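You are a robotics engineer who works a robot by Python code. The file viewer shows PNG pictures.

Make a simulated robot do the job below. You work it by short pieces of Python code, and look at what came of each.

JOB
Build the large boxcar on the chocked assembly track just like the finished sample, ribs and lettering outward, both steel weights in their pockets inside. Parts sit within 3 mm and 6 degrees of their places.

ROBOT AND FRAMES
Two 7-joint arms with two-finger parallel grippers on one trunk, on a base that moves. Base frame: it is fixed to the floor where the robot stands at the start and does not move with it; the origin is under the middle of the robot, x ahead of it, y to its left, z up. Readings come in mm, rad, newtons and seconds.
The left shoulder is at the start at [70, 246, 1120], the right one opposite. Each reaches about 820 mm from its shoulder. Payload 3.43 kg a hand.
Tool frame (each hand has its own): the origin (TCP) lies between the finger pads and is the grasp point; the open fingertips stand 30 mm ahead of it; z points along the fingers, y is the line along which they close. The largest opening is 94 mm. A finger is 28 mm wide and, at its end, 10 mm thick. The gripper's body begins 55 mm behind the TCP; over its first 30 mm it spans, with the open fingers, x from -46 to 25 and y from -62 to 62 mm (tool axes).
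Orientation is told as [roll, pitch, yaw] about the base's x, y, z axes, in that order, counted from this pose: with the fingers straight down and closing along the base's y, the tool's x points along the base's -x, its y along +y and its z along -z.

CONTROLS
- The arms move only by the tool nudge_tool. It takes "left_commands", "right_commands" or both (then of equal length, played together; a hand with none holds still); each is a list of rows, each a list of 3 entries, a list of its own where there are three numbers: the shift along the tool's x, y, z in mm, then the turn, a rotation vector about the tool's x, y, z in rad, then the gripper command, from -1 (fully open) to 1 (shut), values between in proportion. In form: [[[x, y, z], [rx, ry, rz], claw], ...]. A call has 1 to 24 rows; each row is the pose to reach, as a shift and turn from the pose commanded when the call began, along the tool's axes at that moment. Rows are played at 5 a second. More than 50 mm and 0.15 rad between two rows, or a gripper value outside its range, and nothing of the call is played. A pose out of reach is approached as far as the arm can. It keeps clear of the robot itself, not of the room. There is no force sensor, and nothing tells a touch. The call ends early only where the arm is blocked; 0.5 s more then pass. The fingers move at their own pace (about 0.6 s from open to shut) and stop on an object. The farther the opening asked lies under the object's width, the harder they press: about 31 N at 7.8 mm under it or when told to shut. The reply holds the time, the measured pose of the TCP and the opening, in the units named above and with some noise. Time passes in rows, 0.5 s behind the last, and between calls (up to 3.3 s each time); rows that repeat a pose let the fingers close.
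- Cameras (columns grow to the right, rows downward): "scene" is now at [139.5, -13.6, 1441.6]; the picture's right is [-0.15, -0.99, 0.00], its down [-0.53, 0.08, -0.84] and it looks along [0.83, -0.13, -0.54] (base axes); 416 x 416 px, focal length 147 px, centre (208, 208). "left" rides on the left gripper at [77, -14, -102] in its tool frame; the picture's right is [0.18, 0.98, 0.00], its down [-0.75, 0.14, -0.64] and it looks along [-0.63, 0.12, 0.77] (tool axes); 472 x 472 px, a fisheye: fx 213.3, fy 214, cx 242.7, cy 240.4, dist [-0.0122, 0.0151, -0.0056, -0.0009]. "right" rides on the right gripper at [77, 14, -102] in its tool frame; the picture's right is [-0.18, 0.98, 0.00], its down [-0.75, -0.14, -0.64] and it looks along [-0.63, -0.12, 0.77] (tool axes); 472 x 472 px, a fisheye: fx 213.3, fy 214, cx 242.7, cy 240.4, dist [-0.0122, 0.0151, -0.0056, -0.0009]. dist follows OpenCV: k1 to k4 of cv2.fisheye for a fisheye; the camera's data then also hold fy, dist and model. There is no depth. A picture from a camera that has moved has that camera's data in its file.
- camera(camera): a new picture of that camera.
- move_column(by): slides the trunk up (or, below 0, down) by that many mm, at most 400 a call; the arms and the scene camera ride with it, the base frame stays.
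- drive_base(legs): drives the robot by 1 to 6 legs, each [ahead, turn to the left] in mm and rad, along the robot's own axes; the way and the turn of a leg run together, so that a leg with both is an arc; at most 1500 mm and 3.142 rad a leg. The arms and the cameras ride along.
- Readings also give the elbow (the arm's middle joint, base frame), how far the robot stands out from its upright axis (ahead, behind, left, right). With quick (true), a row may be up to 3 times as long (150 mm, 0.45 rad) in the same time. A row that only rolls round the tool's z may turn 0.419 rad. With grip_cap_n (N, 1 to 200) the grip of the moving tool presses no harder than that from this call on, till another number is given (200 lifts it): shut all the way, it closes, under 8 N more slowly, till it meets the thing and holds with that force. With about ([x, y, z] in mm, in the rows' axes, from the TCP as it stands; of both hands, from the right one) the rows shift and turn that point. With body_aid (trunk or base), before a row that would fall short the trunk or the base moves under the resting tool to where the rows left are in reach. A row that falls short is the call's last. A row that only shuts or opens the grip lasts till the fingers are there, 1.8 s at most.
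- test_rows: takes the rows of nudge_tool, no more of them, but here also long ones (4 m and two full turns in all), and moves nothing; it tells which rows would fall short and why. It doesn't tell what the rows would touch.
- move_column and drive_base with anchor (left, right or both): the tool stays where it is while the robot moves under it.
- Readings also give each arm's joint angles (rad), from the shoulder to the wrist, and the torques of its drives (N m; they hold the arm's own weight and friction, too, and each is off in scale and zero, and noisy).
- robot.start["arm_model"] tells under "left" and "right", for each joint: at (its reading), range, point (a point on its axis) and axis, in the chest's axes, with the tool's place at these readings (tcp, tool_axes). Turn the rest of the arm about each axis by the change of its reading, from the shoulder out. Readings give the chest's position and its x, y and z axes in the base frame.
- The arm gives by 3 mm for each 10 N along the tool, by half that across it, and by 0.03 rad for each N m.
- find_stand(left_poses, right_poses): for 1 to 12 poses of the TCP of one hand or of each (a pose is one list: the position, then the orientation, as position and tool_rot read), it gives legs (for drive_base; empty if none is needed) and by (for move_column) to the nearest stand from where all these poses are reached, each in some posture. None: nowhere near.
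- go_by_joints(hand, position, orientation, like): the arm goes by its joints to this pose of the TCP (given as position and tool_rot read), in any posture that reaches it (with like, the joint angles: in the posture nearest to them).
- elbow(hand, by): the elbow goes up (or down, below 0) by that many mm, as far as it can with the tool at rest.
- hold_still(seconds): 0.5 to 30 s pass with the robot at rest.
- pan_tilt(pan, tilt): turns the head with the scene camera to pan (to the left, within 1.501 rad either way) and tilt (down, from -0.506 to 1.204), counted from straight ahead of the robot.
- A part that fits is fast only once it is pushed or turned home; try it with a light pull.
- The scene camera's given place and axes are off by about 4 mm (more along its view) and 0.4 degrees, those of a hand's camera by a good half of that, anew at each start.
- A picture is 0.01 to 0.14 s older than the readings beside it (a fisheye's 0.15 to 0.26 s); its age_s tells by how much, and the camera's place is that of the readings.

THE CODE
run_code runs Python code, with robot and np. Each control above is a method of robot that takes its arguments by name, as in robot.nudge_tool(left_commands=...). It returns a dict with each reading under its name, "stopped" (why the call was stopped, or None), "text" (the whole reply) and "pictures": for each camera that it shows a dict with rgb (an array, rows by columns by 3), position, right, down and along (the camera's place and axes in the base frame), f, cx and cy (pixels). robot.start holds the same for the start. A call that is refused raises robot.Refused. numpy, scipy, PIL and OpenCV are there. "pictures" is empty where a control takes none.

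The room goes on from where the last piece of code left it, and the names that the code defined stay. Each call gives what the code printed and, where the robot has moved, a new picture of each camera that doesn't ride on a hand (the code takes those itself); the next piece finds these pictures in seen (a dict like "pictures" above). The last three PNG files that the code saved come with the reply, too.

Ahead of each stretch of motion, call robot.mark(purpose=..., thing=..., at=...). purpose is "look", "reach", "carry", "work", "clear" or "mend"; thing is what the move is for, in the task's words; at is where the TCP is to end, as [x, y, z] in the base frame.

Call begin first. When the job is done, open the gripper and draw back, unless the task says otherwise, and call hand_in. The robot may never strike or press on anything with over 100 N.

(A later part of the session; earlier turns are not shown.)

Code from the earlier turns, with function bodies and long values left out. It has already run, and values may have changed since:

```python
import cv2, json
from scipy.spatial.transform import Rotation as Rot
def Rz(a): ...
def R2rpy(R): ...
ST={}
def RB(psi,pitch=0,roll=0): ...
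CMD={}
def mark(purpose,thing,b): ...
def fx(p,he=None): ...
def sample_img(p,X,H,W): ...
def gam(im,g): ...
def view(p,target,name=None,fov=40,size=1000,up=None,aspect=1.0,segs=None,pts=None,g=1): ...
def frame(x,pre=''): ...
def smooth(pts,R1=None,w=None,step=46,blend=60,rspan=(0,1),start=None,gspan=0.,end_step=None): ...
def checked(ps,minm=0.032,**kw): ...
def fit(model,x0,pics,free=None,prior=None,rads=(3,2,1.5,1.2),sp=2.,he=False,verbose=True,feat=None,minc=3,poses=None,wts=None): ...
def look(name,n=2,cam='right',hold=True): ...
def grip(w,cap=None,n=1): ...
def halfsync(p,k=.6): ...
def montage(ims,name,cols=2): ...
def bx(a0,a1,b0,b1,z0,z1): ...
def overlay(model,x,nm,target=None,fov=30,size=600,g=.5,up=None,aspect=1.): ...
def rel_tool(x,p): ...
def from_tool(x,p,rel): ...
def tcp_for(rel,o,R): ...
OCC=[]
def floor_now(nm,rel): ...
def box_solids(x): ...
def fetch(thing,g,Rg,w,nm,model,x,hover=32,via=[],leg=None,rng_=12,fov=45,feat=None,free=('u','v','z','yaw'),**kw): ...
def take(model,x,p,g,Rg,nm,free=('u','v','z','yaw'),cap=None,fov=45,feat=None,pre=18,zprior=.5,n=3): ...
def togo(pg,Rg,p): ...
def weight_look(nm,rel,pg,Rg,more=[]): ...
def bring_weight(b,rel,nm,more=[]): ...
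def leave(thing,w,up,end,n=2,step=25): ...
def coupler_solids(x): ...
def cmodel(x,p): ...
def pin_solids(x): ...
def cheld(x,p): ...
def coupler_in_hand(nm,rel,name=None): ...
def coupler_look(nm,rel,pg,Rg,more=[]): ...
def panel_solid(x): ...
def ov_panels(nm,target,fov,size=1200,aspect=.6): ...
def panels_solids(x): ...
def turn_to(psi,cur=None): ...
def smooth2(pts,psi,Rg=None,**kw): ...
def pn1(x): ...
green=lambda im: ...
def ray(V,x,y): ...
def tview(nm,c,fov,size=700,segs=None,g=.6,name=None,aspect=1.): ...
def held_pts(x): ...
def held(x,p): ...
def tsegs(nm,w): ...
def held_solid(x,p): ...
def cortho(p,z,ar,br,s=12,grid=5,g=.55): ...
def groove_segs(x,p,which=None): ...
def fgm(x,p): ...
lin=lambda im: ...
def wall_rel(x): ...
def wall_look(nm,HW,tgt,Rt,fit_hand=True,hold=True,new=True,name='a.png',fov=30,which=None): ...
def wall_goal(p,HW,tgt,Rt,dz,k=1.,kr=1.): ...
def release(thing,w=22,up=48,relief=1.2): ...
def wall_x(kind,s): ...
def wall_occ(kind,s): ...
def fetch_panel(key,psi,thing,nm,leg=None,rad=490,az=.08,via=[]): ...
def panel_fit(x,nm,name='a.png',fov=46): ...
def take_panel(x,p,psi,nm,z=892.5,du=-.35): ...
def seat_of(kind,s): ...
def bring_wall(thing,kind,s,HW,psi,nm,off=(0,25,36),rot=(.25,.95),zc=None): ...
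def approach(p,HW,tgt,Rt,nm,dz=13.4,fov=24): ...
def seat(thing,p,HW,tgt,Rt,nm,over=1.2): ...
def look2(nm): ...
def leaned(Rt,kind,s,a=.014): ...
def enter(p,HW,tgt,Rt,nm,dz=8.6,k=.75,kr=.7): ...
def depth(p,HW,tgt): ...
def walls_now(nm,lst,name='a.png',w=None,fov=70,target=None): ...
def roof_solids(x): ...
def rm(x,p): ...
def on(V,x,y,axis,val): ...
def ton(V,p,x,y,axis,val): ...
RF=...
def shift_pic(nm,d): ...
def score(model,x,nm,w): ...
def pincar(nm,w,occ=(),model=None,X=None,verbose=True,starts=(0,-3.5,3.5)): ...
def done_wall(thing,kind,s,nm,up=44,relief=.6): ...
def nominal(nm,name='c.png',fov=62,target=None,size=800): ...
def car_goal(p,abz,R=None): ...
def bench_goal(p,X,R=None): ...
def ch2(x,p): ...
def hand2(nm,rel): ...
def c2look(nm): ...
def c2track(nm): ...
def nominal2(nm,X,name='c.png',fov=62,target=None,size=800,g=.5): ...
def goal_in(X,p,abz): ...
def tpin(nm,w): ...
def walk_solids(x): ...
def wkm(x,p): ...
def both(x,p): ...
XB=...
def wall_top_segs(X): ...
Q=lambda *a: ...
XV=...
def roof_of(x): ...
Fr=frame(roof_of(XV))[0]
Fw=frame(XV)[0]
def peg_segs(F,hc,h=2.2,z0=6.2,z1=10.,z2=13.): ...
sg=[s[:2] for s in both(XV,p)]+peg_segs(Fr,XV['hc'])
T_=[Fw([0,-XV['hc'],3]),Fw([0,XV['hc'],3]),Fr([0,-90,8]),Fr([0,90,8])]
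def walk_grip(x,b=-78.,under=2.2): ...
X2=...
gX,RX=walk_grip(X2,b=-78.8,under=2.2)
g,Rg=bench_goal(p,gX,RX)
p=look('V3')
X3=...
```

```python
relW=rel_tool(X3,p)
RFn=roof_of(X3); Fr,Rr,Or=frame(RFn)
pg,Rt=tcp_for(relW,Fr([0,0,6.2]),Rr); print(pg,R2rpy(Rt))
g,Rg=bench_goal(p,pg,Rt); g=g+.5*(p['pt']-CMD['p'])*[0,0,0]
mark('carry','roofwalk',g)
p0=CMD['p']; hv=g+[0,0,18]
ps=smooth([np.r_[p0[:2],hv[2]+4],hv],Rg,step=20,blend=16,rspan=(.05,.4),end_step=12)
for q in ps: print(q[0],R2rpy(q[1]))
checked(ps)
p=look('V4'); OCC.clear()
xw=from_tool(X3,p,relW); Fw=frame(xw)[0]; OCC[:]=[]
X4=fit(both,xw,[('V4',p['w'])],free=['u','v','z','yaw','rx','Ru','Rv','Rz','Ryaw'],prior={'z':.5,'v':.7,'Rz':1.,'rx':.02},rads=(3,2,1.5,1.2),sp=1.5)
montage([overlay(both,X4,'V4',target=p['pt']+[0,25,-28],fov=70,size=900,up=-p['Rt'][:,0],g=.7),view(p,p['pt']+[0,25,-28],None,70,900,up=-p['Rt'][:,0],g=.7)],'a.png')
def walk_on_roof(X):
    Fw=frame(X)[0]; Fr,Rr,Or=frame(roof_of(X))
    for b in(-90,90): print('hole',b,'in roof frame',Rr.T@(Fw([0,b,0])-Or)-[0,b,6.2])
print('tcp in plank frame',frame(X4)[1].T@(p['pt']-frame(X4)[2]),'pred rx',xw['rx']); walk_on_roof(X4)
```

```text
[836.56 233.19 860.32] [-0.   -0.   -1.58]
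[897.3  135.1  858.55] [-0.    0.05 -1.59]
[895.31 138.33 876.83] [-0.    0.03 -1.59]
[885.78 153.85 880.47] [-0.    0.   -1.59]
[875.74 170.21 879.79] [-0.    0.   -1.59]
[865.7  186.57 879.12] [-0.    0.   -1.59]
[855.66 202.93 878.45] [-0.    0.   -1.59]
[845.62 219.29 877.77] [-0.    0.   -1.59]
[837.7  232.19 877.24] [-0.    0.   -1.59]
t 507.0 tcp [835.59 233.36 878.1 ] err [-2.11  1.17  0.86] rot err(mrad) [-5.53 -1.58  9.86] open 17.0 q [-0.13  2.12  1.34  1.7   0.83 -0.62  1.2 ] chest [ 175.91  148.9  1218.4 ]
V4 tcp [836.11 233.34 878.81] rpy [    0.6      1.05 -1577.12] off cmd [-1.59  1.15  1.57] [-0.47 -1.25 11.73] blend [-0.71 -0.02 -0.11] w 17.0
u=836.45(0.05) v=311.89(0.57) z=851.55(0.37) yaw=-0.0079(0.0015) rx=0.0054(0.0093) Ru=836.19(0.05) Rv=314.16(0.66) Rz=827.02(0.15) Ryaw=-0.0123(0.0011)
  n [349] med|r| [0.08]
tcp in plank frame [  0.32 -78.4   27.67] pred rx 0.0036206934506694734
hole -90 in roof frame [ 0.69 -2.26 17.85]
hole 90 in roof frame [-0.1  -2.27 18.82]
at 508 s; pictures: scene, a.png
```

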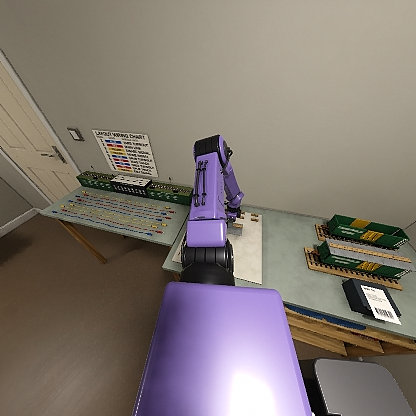

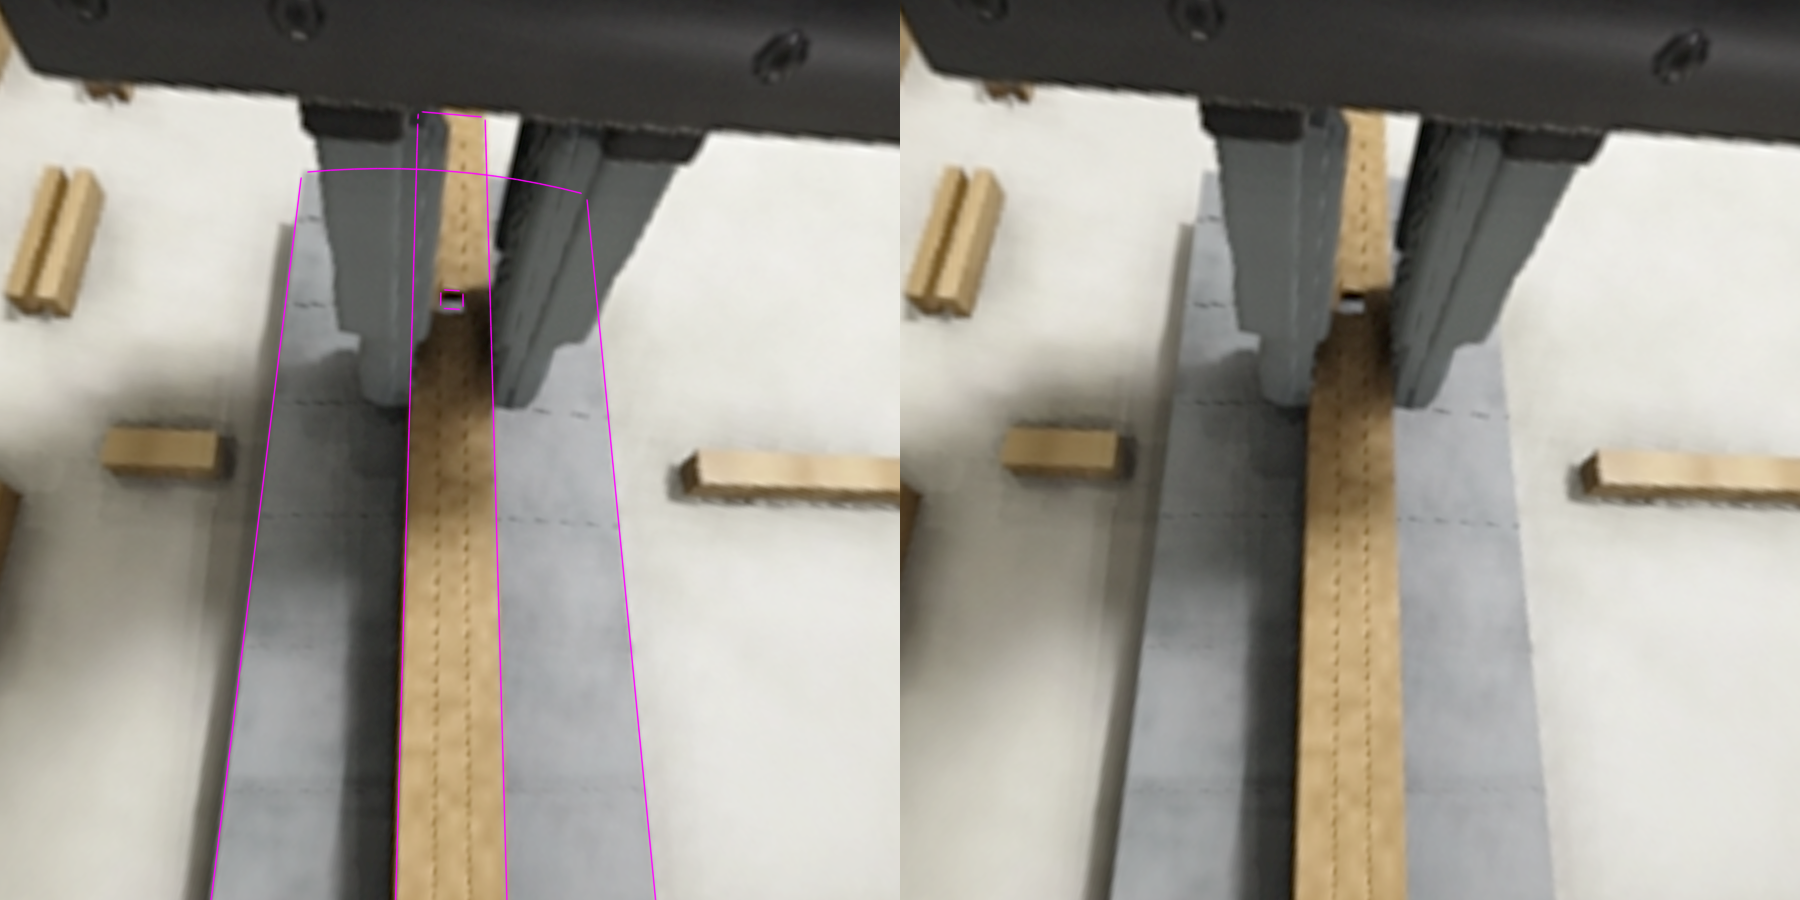

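```python
def ref_solids(x):
    F=frame(dict(u=x['su'],v=x['sv'],z=806.8+x['dz'],yaw=-.012))[0]; G=frame(dict(u=x['fu'],v=x['fv'],z=806.8+x['dz'],yaw=-.012))[0]
    return [(F(bx(-x['sa'],x['sa'],-x['sb'],x['sb'],0,x['sh'])),'w'),(G(bx(-x['fa'],x['fa'],-x['sb'],x['sb'],0,x['sh'])),'w')]
V=view(fx('V4'),fx('V4')['pt']+[0,25,-28],None,70,900,up=-fx('V4')['Rt'][:,0])
for q in [(103,430),(218,430),(218,471),(103,471),(700,452),(700,490)]: print(q,on(V,q[0],q[1],2,819.5))
V=view(fx('V1'),[870,270,825],None,88,1100,up=-fx('V1')['Rt'][:,0])
for q in [(765,518),(914,535),(913,552),(765,536),(445,480),(445,499)]: print(q,on(V,q[0],q[1],2,819.5))
# roof-surface ortho strips
def roof_ortho(nm,X,br=(-160,-20),s=6,g=.8):
    p=fx(nm); F=frame(roof_of(X))[0]; aa,bb=np.meshgrid(np.arange(-50,50,1/s)+.5/s,br[1]-np.arange(0,br[1]-br[0],1/s)-.5/s)
    z=1.25+5*(1-np.clip(aa/43.7,-1,1)**2); P=F(np.c_[aa.ravel(),bb.ravel(),z.ravel()]); im=np.ascontiguousarray(gam(sample_img(p,P,*aa.shape),g))
    for b in(-153.2,-120,-90,-60,-30):
        y=int((br[1]-b)*s); cv2.line(im,(0,y),(40,y),(255,0,255),1); cv2.line(im,(im.shape[1]-40,y),(im.shape[1],y),(255,0,255),1); cv2.line(im,(50*s-8,y),(50*s+8,y),(255,0,255),1)
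    return im
montage([roof_ortho('V2',X2),roof_ortho('V3',X3),roof_ortho('V4',X4)],'a.png',cols=3)
```

```text
(103, 430) [922.66 242.72 819.5 ]
(218, 430) [894.03 241.68 819.5 ]
(218, 471) [892.56 253.09 819.5 ]
(103, 471) [920.51 253.92 819.5 ]
(700, 452) [762.98 243.61 819.5 ]
(700, 490) [764.79 254.85 819.5 ]
(765, 518) [765.57 242.38 819.5 ]
(914, 535) [689.62 242.61 819.5 ]
(913, 552) [689.66 251.18 819.5 ]
(765, 536) [764.9 251.3 819.5]
(445, 480) [924.02 241.15 819.5 ]
(445, 499) [922.93 250.39 819.5 ]
at 508 s; pictures: a.png
```

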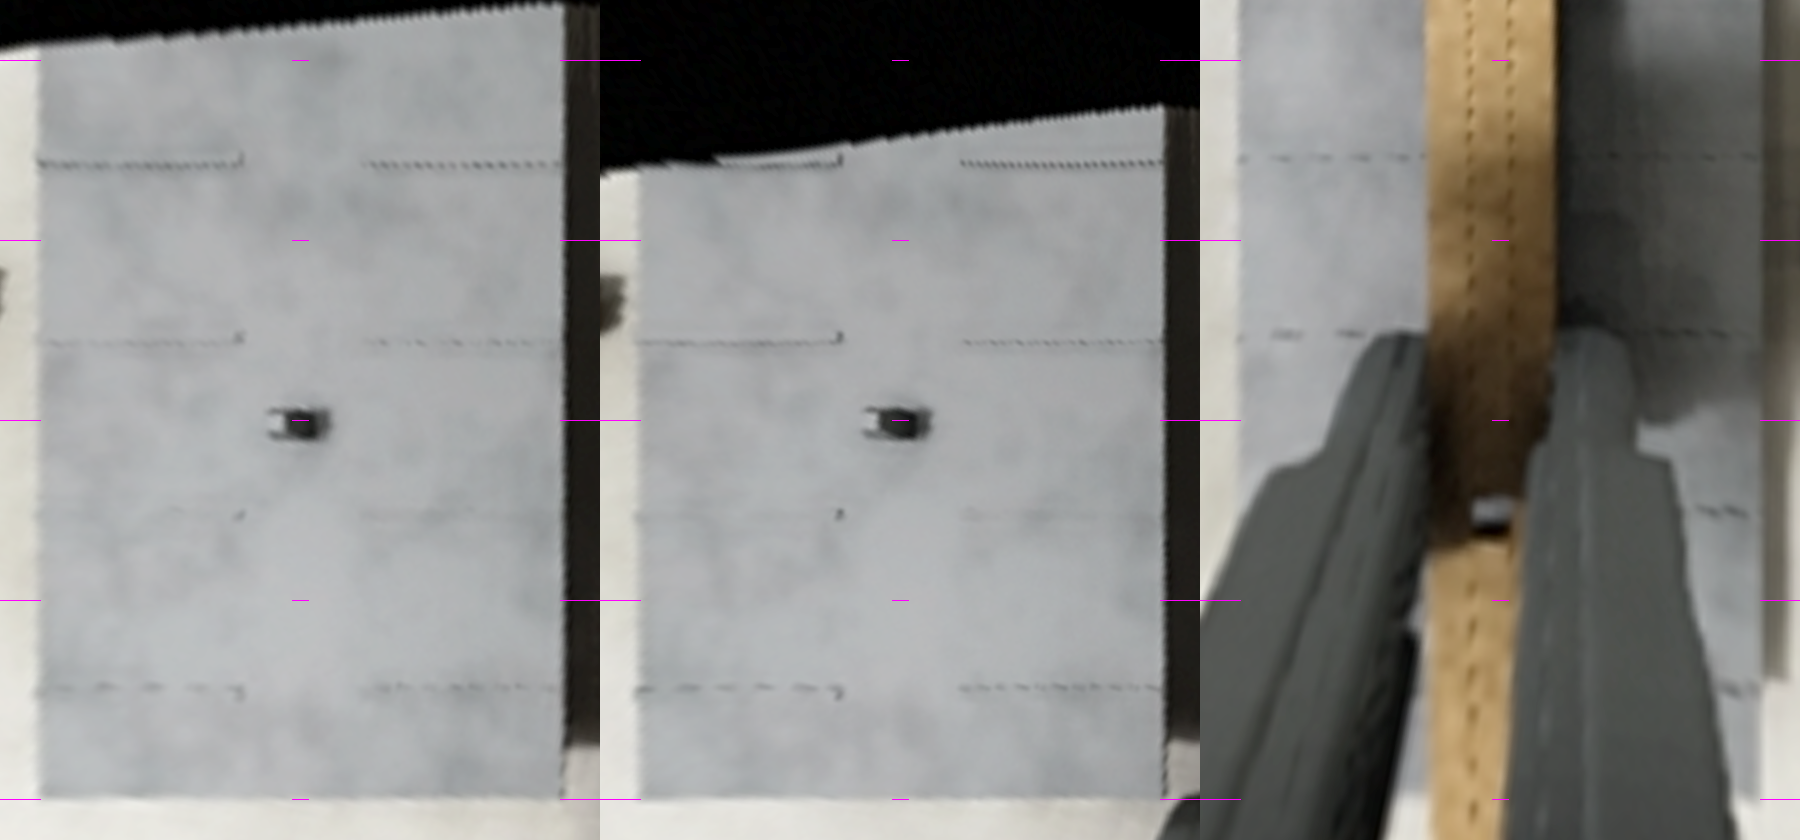

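```python
p4=fx('V4'); Fw4=frame(X4)[0]
def grid_view(nm,F,c,z,r=9,s=36,g=.7):
    p=fx(nm); aa,bb=np.meshgrid(c[0]-r+(np.arange(2*r*s)+.5)/s,c[1]+r-(np.arange(2*r*s)+.5)/s)
    im=np.ascontiguousarray(gam(sample_img(p,F(np.c_[aa.ravel(),bb.ravel(),np.full(aa.size,z)]),*aa.shape),g))
    for k in range(-r+1,r):
        y=(r+k)*s; L=22 if k%5==0 else 10
        for o in(0,2*r*s-L): cv2.line(im,(o,y),(o+L,y),(255,0,255),1); cv2.line(im,(y,o),(y,o+L),(255,0,255),1)
    cv2.drawMarker(im,(r*s,r*s),(0,255,255),cv2.MARKER_CROSS,20,1); return im
montage([grid_view('V2',frame(X2)[0],(0,-90),3,r=8),grid_view('V3',frame(X3)[0],(0,-90),3,r=8,g=.5),grid_view('V4',Fw4,(0,-90),3,r=8,g=.5),
         grid_view('V1',frame(roof_of(XV))[0],(0,-90),6.2,r=8),grid_view('V2',frame(roof_of(X2))[0],(0,-90),6.2,r=8),grid_view('V3',frame(roof_of(X3))[0],(0,-90),6.2,r=8)],'a.png',cols=3)
for nm,X in(('V1',XV),('V2',X2),('V3',X3),('V4',X4)): F,R,o=frame(roof_of(X)); print(nm,R.T@(fx(nm)['position']-F([0,-90,6.2])))
```

```text
V1 [ 42.77  70.8  262.31]
V2 [ 73.87 -12.   140.71]
V3 [ 73.5  -13.29 111.58]
V4 [ 12.4   87.21 144.75]
at 508 s; pictures: a.png
```

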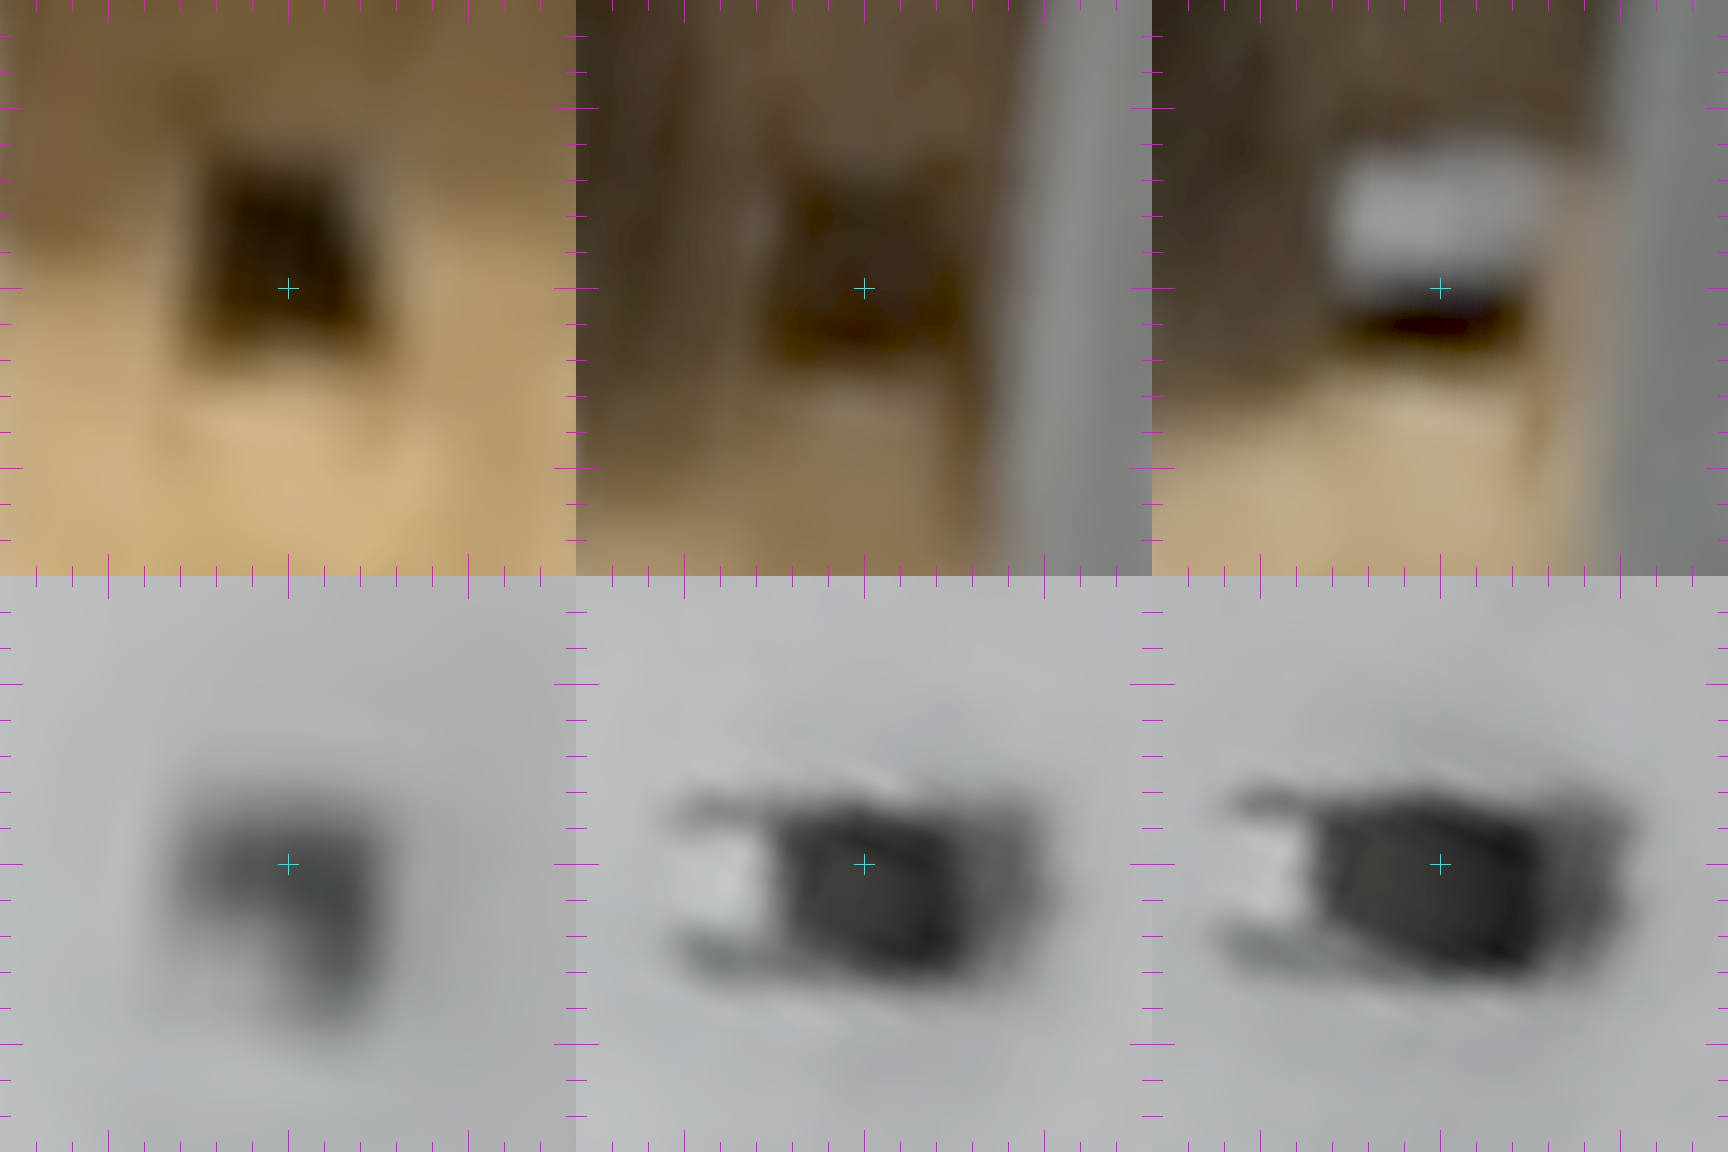

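```python
relW=rel_tool(dict(X4),p4)
def rot_about(dyaw): return Rz(dyaw)@CMD['R']
g=CMD['p']+[-.45,.2,-9.3]; Rg=rot_about(-.004)
checked(smooth([g],Rg,step=5))
def walk_look(nm,Xp):
    p=look(nm); OCC.clear(); xw=from_tool(Xp,p,relW); OCC[:]=[frame(xw)[0](bx(-10,10,-151,151,0,3.2))]*0
    X=fit(both,xw,[(nm,p['w'])],free=['u','z','yaw','rx','Ru','Rz','Ryaw'],prior={'z':.5,'Rz':1.,'rx':.01},rads=(2,1.5,1.2),sp=1.5)
    # lengthwise: match the roof's seams and the tray blocks with picture V4
    def strip(n,X_,dv,z=None):
        F=frame(dict(roof_of(X_),v=X_['Rv']+dv))[0]; aa,bb=np.meshgrid(np.r_[np.arange(58,80,1.),np.arange(-110,-76,1.)],np.arange(-82,-46,.25))
        im=sample_img(fx(n),F(np.c_[aa.ravel(),bb.ravel(),np.full(aa.size,-6.3)]),*aa.shape).astype(float).mean(-1); return np.gradient(im,axis=0)
    A=strip('V4',X4r,0); ds=np.arange(-4,4.01,.1); sc=[(A*strip(nm,X,d)).sum() for d in ds]; X['Rv']+=ds[int(np.argmax(sc))]
    Fw=frame(X)[0]; Fr,Rr,Or=frame(roof_of(X))
    print('Rv %.2f'%X['Rv'],'hole-peg near',Rr.T@(Fw([0,-89.2,0])-Or)-[.2,-90.8,6.2],'far',Rr.T@(Fw([0,90.8,0])-Or)-[.2,89.2,6.2],ST['right_joint torques'])
    montage([overlay(both,X,nm,target=p['pt']+[0,25,-28],fov=70,size=800,up=-p['Rt'][:,0],g=.7),view(p,p['pt']+[0,-5,-25],None,30,800,up=-p['Rt'][:,0],g=.55)],'a.png'); return p,X
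X4r=dict(X4,Rv=313.7)
p,X5=walk_look('V5',X4r)
```

```text
t 509.1 tcp [835.09 233.88 868.2 ] err [-2.16  1.49  0.26] rot err(mrad) [-1.53 -0.62  5.85] open 17.0 q [-0.12  2.09  1.34  1.69  0.83 -0.61  1.2 ] chest [ 175.96  148.61 1218.4 ]
V5 tcp [835.74 234.37 868.94] rpy [    0.67     0.03 -1586.29] off cmd [-1.51  1.98  1.  ] [-1.51 -1.29  6.57] blend [-0.56 -0.37 -0.24] w 17.0
u=836.78(0.05) z=841.71(0.35) yaw=-0.0174(0.0013) rx=0.0030(0.0061) Ru=836.83(0.05) Rz=826.46(0.15) Ryaw=-0.0129(0.0011)
  n [338] med|r| [0.11]
Rv 313.90 hole-peg near [-0.63  0.58  8.78] far [0.18 0.58 9.32] [-1.39, 20.27, -2.06, -2.43, 0.12, -0.03, 0.02]
at 510 s; pictures: scene, a.png
```

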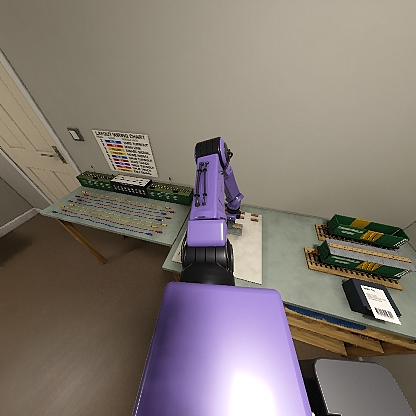

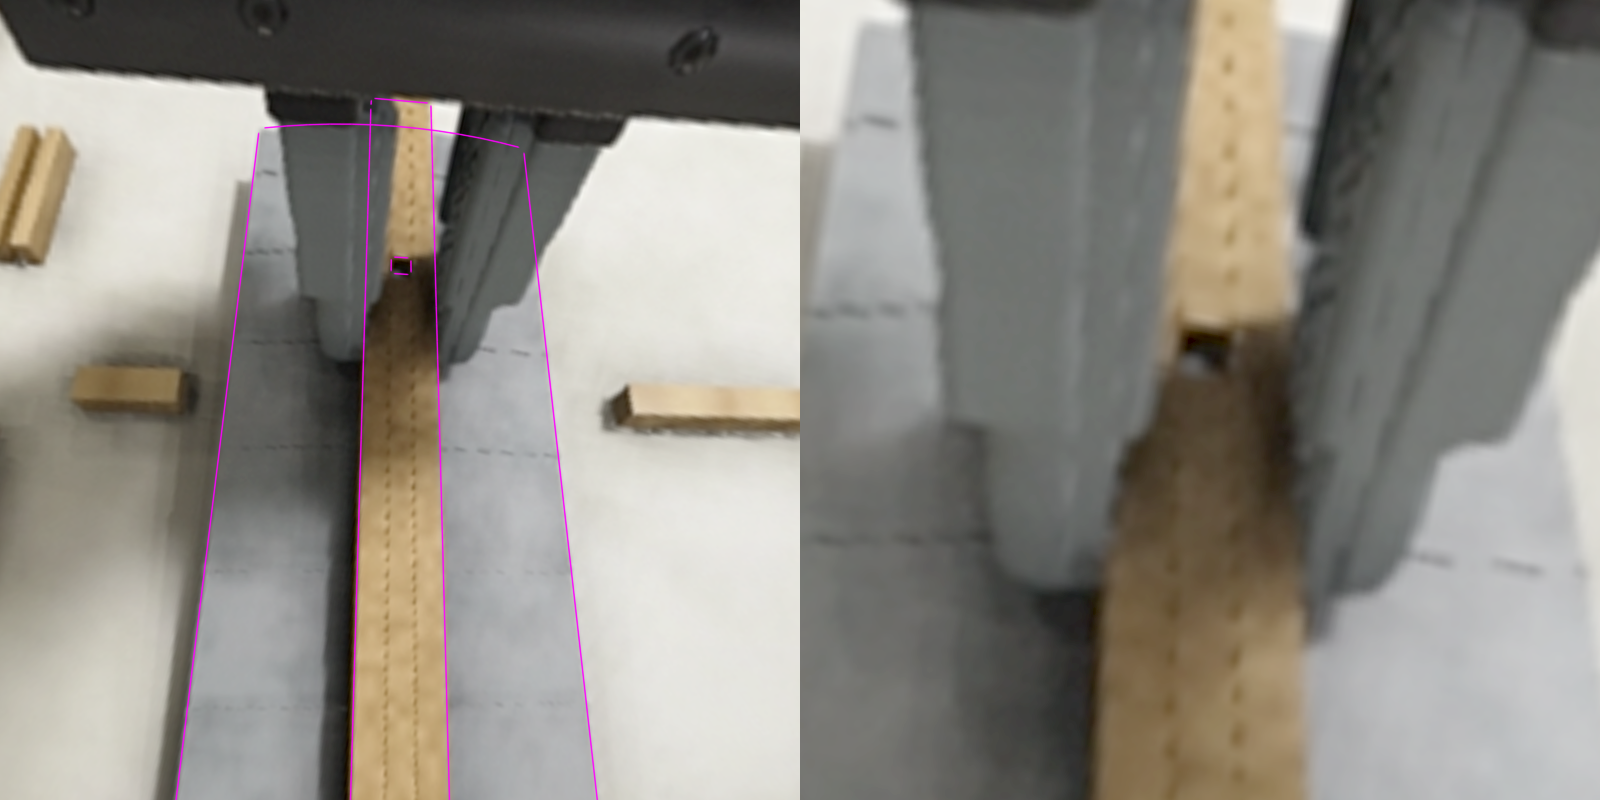

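```python
g=CMD['p']+[.45,-.6,-6.5]; Rg=rot_about(.002)
checked(smooth([g],Rg,step=2.4))
p,X6=walk_look('V6',X5)
```

```text
t 510.4 tcp [836.1  233.34 862.7 ] err [-1.6   1.55  1.26] rot err(mrad) [-1.52 -0.63  5.85] open 17.0 q [-0.11  2.07  1.34  1.68  0.83 -0.6   1.19] chest [ 175.81  148.89 1218.5 ]
V6 tcp [836.32 233.7  863.48] rpy [    1.99     1.34 -1585.51] off cmd [-1.38  1.91  2.04] [-0.22 -2.63  5.34] blend [-0.31 -0.37 -0.18] w 17.0
u=837.32(0.05) z=836.36(0.35) yaw=-0.0165(0.0013) rx=0.0031(0.0058) Ru=837.06(0.05) Rz=826.42(0.14) Ryaw=-0.0145(0.0011)
  n [337] med|r| [0.1]
Rv 314.10 hole-peg near [-0.09 -0.25  3.46] far [ 0.27 -0.25  4.03] [-1.7, 20.02, -2.08, -1.72, 0.04, -0.04, 0.04]
at 511 s; pictures: scene, a.png
```

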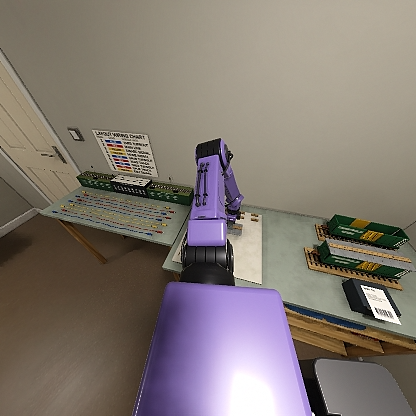

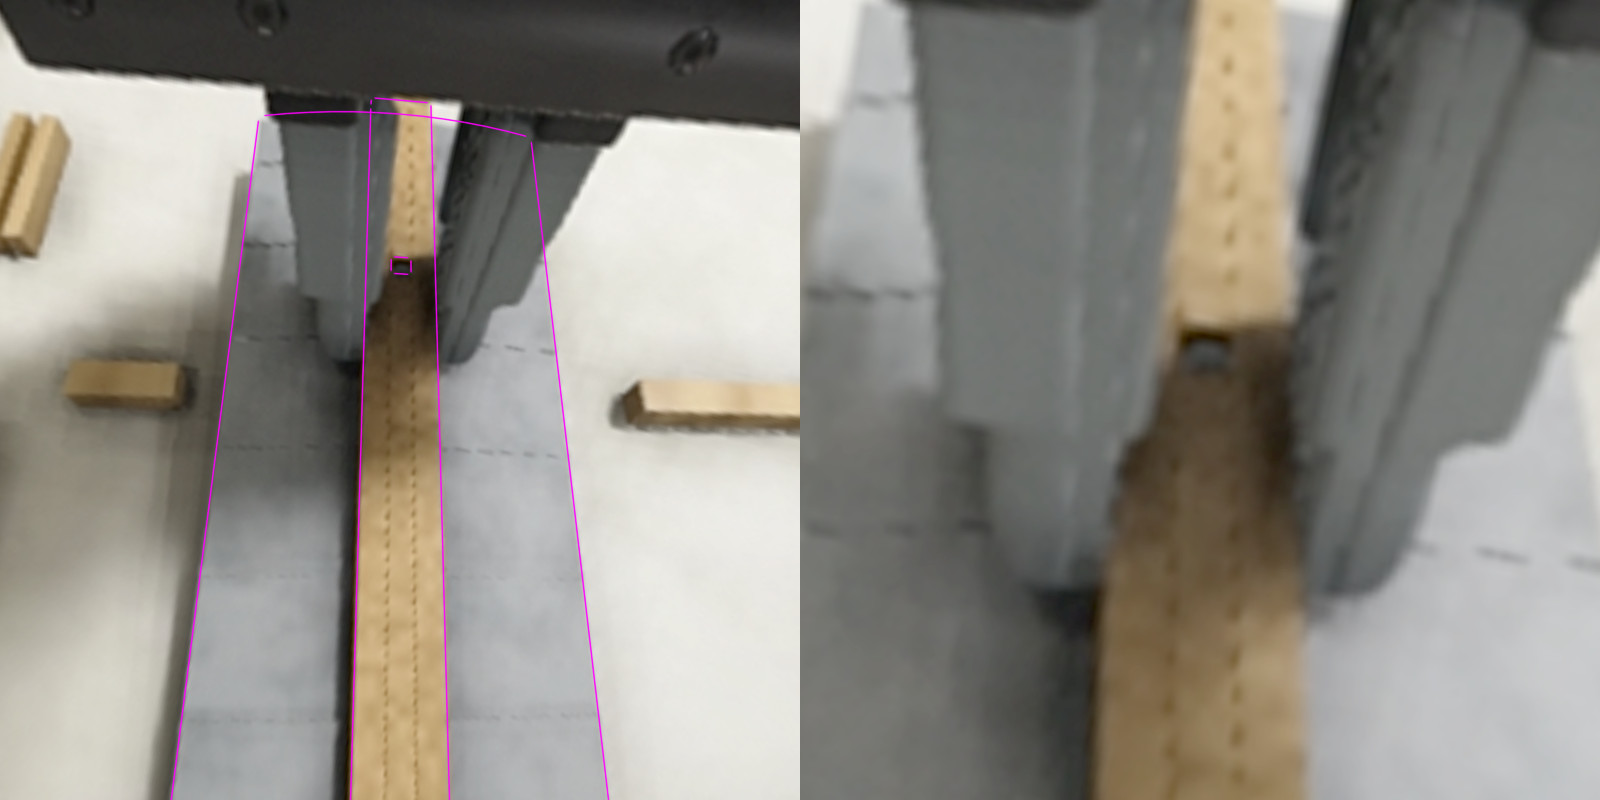

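```python
RFn=roof_of(X6); Fr,Rr,Or=frame(RFn); off=CMD['p']-p['pt']
gR=Fr([.4,0,27.]); hv=gR+[0,0,42]+off*[1,1,.6]
mark('clear','roofwalk',hv)
grip(30); assert ST['right_gripper_width']>25
mark('reach','roof',gR)
checked(smooth([CMD['p']+[0,0,26],hv],Rr@RB(-np.pi/2)@p['Rt'].T@CMD['R'],w=94.1,gspan=.15,step=22,blend=14,end_step=12))
p=look('V7'); OCC.clear()
xs=dict(X6,**dict(zip('uvz',Fr([0,-1.6,6.2]))),yaw=RFn['yaw'],rx=0.,ry=0.)
X7=fit(both,xs,[('V7',94)],free=['u','v','z','yaw','rx','Ru','Rz','Ryaw'],prior={'z':2.,'Rz':1.,'rx':.02},rads=(2.5,1.5,1.2),sp=1.5)
Fw=frame(X7)[0]; F_,R_,O_=frame(roof_of(X7))
for b in(-90,90): print('hole',b,'in roof frame',R_.T@(Fw([0,b,0])-O_)-[0,b,6.2])
montage([overlay(both,X7,'V7',target=p['pt']+[0,35,-60],fov=84,size=900,up=-p['Rt'][:,0],g=.7),view(p,p['pt']+[0,35,-60],None,84,900,up=-p['Rt'][:,0],g=.7)],'a.png')
montage([view(p,Fw([0,b,2]),None,12,600,up=-p['Rt'][:,0],g=.7) for b in(-90,90)],'b.png')
```

```text
t 511.5 tcp [835.61 233.26 862.4 ] err [-2.09  1.47  0.96] rot err(mrad) [ 0.48 -0.66  5.85] open 30.0 q [-0.11  2.07  1.33  1.68  0.83 -0.6   1.19] chest [ 175.63  148.75 1218.4 ]
t 513.1 tcp [836.69 315.25 893.4 ] err [-2.15  3.07 -0.79] rot err(mrad) [-0.2  -2.63  5.59] open 94.2 q [-0.33  2.2   1.63  1.71  0.72 -0.63  1.47] chest [ 174.68  148.39 1219.6 ]
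V7 tcp [836.48 316.08 893.93] rpy [    1.34     0.27 -1584.07] off cmd [-2.36  3.89 -0.26] [ 0.04 -3.98  6.52] blend [-0.12 -0.68 -0.13] w 94.2
u=836.82(0.08) v=312.56(0.37) z=832.12(0.78) yaw=-0.0146(0.0009) rx=0.0060(0.0093) Ru=837.11(0.05) Rz=826.82(0.16) Ryaw=-0.0127(0.0006)
  n [599] med|r| [0.11]
hole -90 in roof frame [-0.44 -1.54 -1.44]
hole 90 in roof frame [-0.11 -1.55 -0.36]
at 514 s; pictures: scene, a.png, b.png
```

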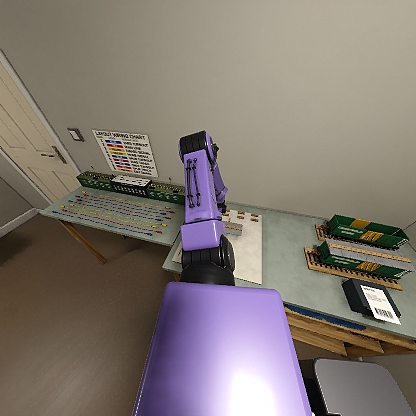

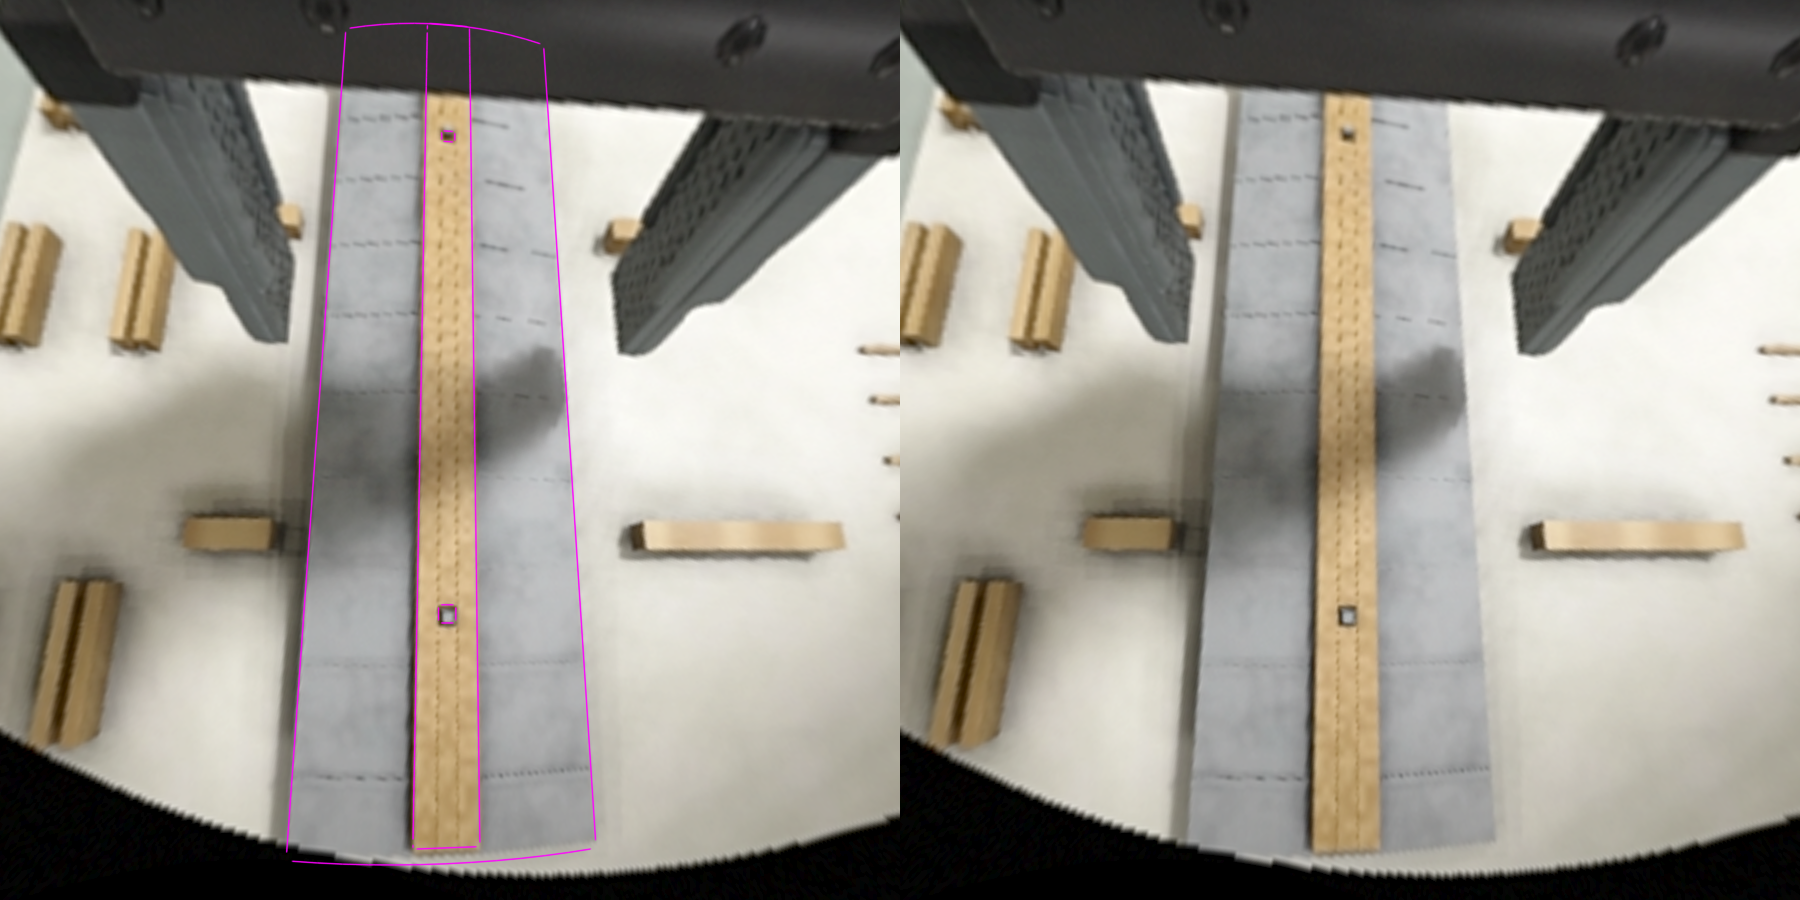

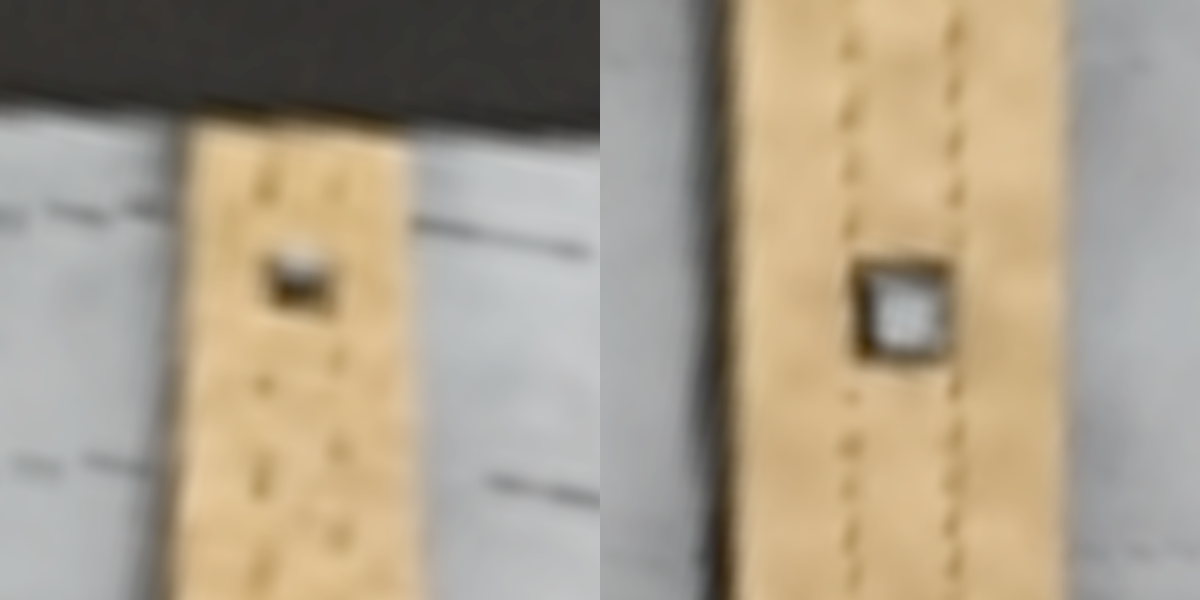

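```python
RA=dict(RF,u=X7['Ru'],v=312.8,z=X7['Rz'],yaw=X7['Ryaw'],rx=0.,ry=0.,rL=152.4)
def ram(x,p):
    F=frame(x)[0]; sg=rm(x,p); h=3.; z=9.2
    for c in(-90,90):
        for s in(-1,1): sg+=[(F([-.25+s*h,c-h+.8,z]),F([-.25+s*h,c+h-.8,z])),(F([-.25-h+.8,c+s*h,z]),F([-.25+h-.8,c+s*h,z]))]
    return sg
def ram2(x,p):
    F=frame(x)[0]; return ram(x,p)+[(F([-.25+9,-148,8.]),F([-.25+9,148,8.])),(F([-.25-9,-148,9.2]),F([-.25-9,148,9.2]))]
RA=fit(ram,RA,[('V7',94)],free=['u','v','z','yaw'],rads=(2,1.5,1.2),sp=1.5)
Fr,Rr,Or=frame(RA); gR=Fr([.4,0,27.])
g,Rg=bench_goal(p,gR,Rr@RB(-np.pi/2)); print(g-CMD['p'])
g=g-[0,.8,0]*np.array([0,0,0])
checked(smooth([g+[0,0,14],g],Rg,step=16,end_step=6,rspan=(0,.5),blend=5))
p=look('V8'); OCC.clear()
R8=fit(ram,dict(RA),[('V8',94)],free=['u','v','z','yaw'],rads=(2.5,1.5,1.2),sp=1.5)
print('tcp in roof frame',frame(R8)[1].T@(p['pt']-frame(R8)[2]),'yaw err',R2rpy(p['Rt'])[2]+np.pi/2-R8['yaw'],R2rpy(p['Rt'])[:2])
montage([overlay(ram,R8,'V8',target=p['pt']+[0,35,-30],fov=84,size=900,up=-p['Rt'][:,0],g=.7),view(p,p['pt']+[0,35,-30],None,84,900,up=-p['Rt'][:,0],g=.7)],'a.png')
```

```text
u=837.10(0.05) v=313.16(0.30) z=826.83(0.16) yaw=-0.0127(0.0006)
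  n [323] med|r| [0.11]
[  1.02  -2.92 -40.1 ]
t 514.9 tcp [837.52 312.25 854.1 ] err [-2.35  2.99  0.01] rot err(mrad) [-3.81  4.1   3.04] open 94.2 q [-0.33  2.08  1.66  1.64  0.7  -0.58  1.46] chest [ 174.66  148.49 1219.6 ]
V8 tcp [837.5  312.05 854.3 ] rpy [   -8.13    -1.2  -1583.94] off cmd [-2.36  2.79  0.22] [-1.02  4.17  6.11] blend [-0.28  0.14  0.2 ] w 94.2
u=836.71(0.06) v=312.57(0.25) z=826.26(0.12) yaw=-0.0123(0.0009)
  n [215] med|r| [0.12]
tcp in roof frame [ 0.8  -0.5  28.05] yaw err -0.00080515097365399 [-0.01 -0.  ]
at 515 s; pictures: scene, a.png
```

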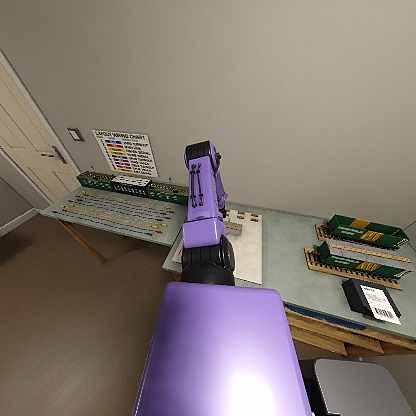

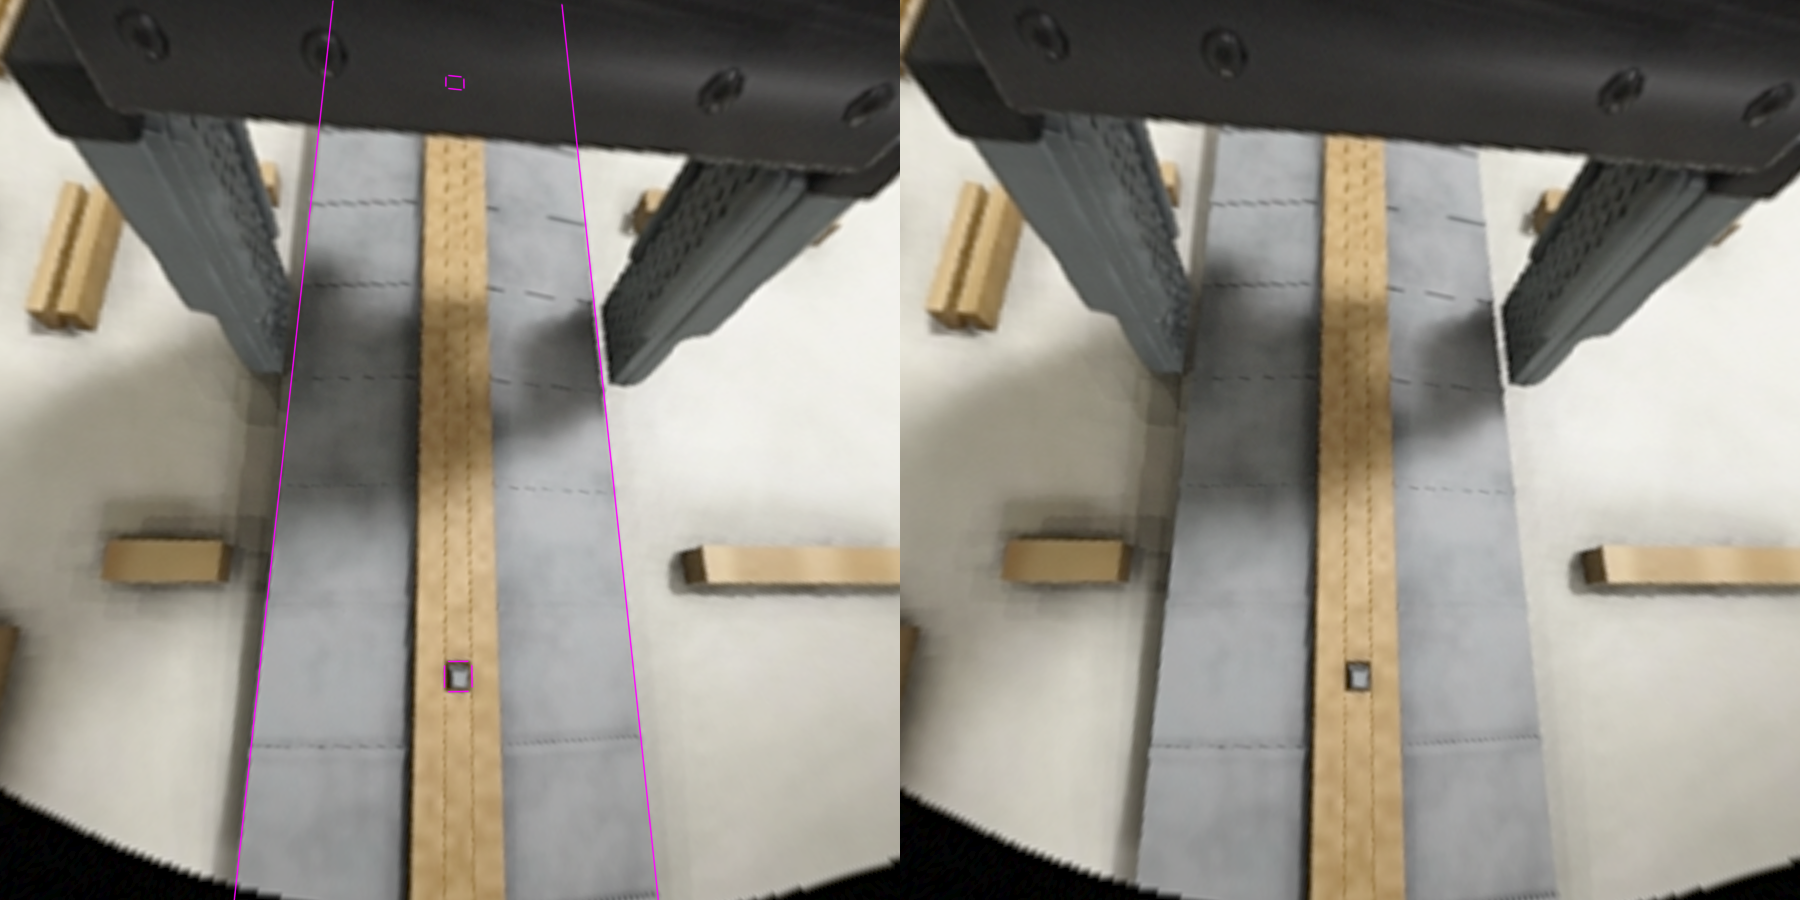

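```python
g=CMD['p']+[-.3,.3,-1.7]; Rg=Rot.from_rotvec([0,-.004,0]).as_matrix()@CMD['R']
checked([(g,Rg,-1.)]*2+[(g,Rg,1.)]*2)
p=look('V9'); OCC.clear()
R9=fit(ram,dict(R8),[('V9',p['w'])],free=['u','v','z','yaw'],rads=(2.5,1.5,1.2),sp=1.5)
print('tcp in roof frame',frame(R9)[1].T@(p['pt']-frame(R9)[2]),'yaw err',R2rpy(p['Rt'])[2]+np.pi/2-R9['yaw'],R2rpy(p['Rt'])[:2]*1000,ST['right_joint torques'])
montage([overlay(ram,R9,'V9',target=p['pt']+[0,35,-30],fov=84,size=900,up=-p['Rt'][:,0],g=.7),view(p,p['pt']+[0,35,-30],None,84,900,up=-p['Rt'][:,0],g=.7)],'a.png')
montage([tview('V9',[0,s*44,26],22,600,g=.6) for s in(1,-1)],'b.png')
```

```text
t 517.0 tcp [836.92 312.76 854.1 ] err [-2.64  3.19  1.71] rot err(mrad) [ 1.   -1.99  2.05] open 87.5 q [-0.32  2.08  1.66  1.65  0.7  -0.56  1.45] chest [ 174.39  148.34 1219.6 ]
V9 tcp [837.2  312.65 854.08] rpy [    2.57    -1.13 -1586.19] off cmd [-2.36  3.08  1.69] [-1.14 -2.53  3.86] blend [-0.18  0.13  0.62] w 87.5
u=837.05(0.07) v=313.46(0.23) z=827.35(0.12) yaw=-0.0145(0.0009)
  n [190] med|r| [0.11]
tcp in roof frame [ 0.16 -0.82 26.72] yaw err -0.0009173255036490045 [ 2.57 -1.13] [0.27, 20.16, -1.35, -2.7, 0.11, -0.01, 0.05]
at 518 s; pictures: scene, a.png, b.png
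```

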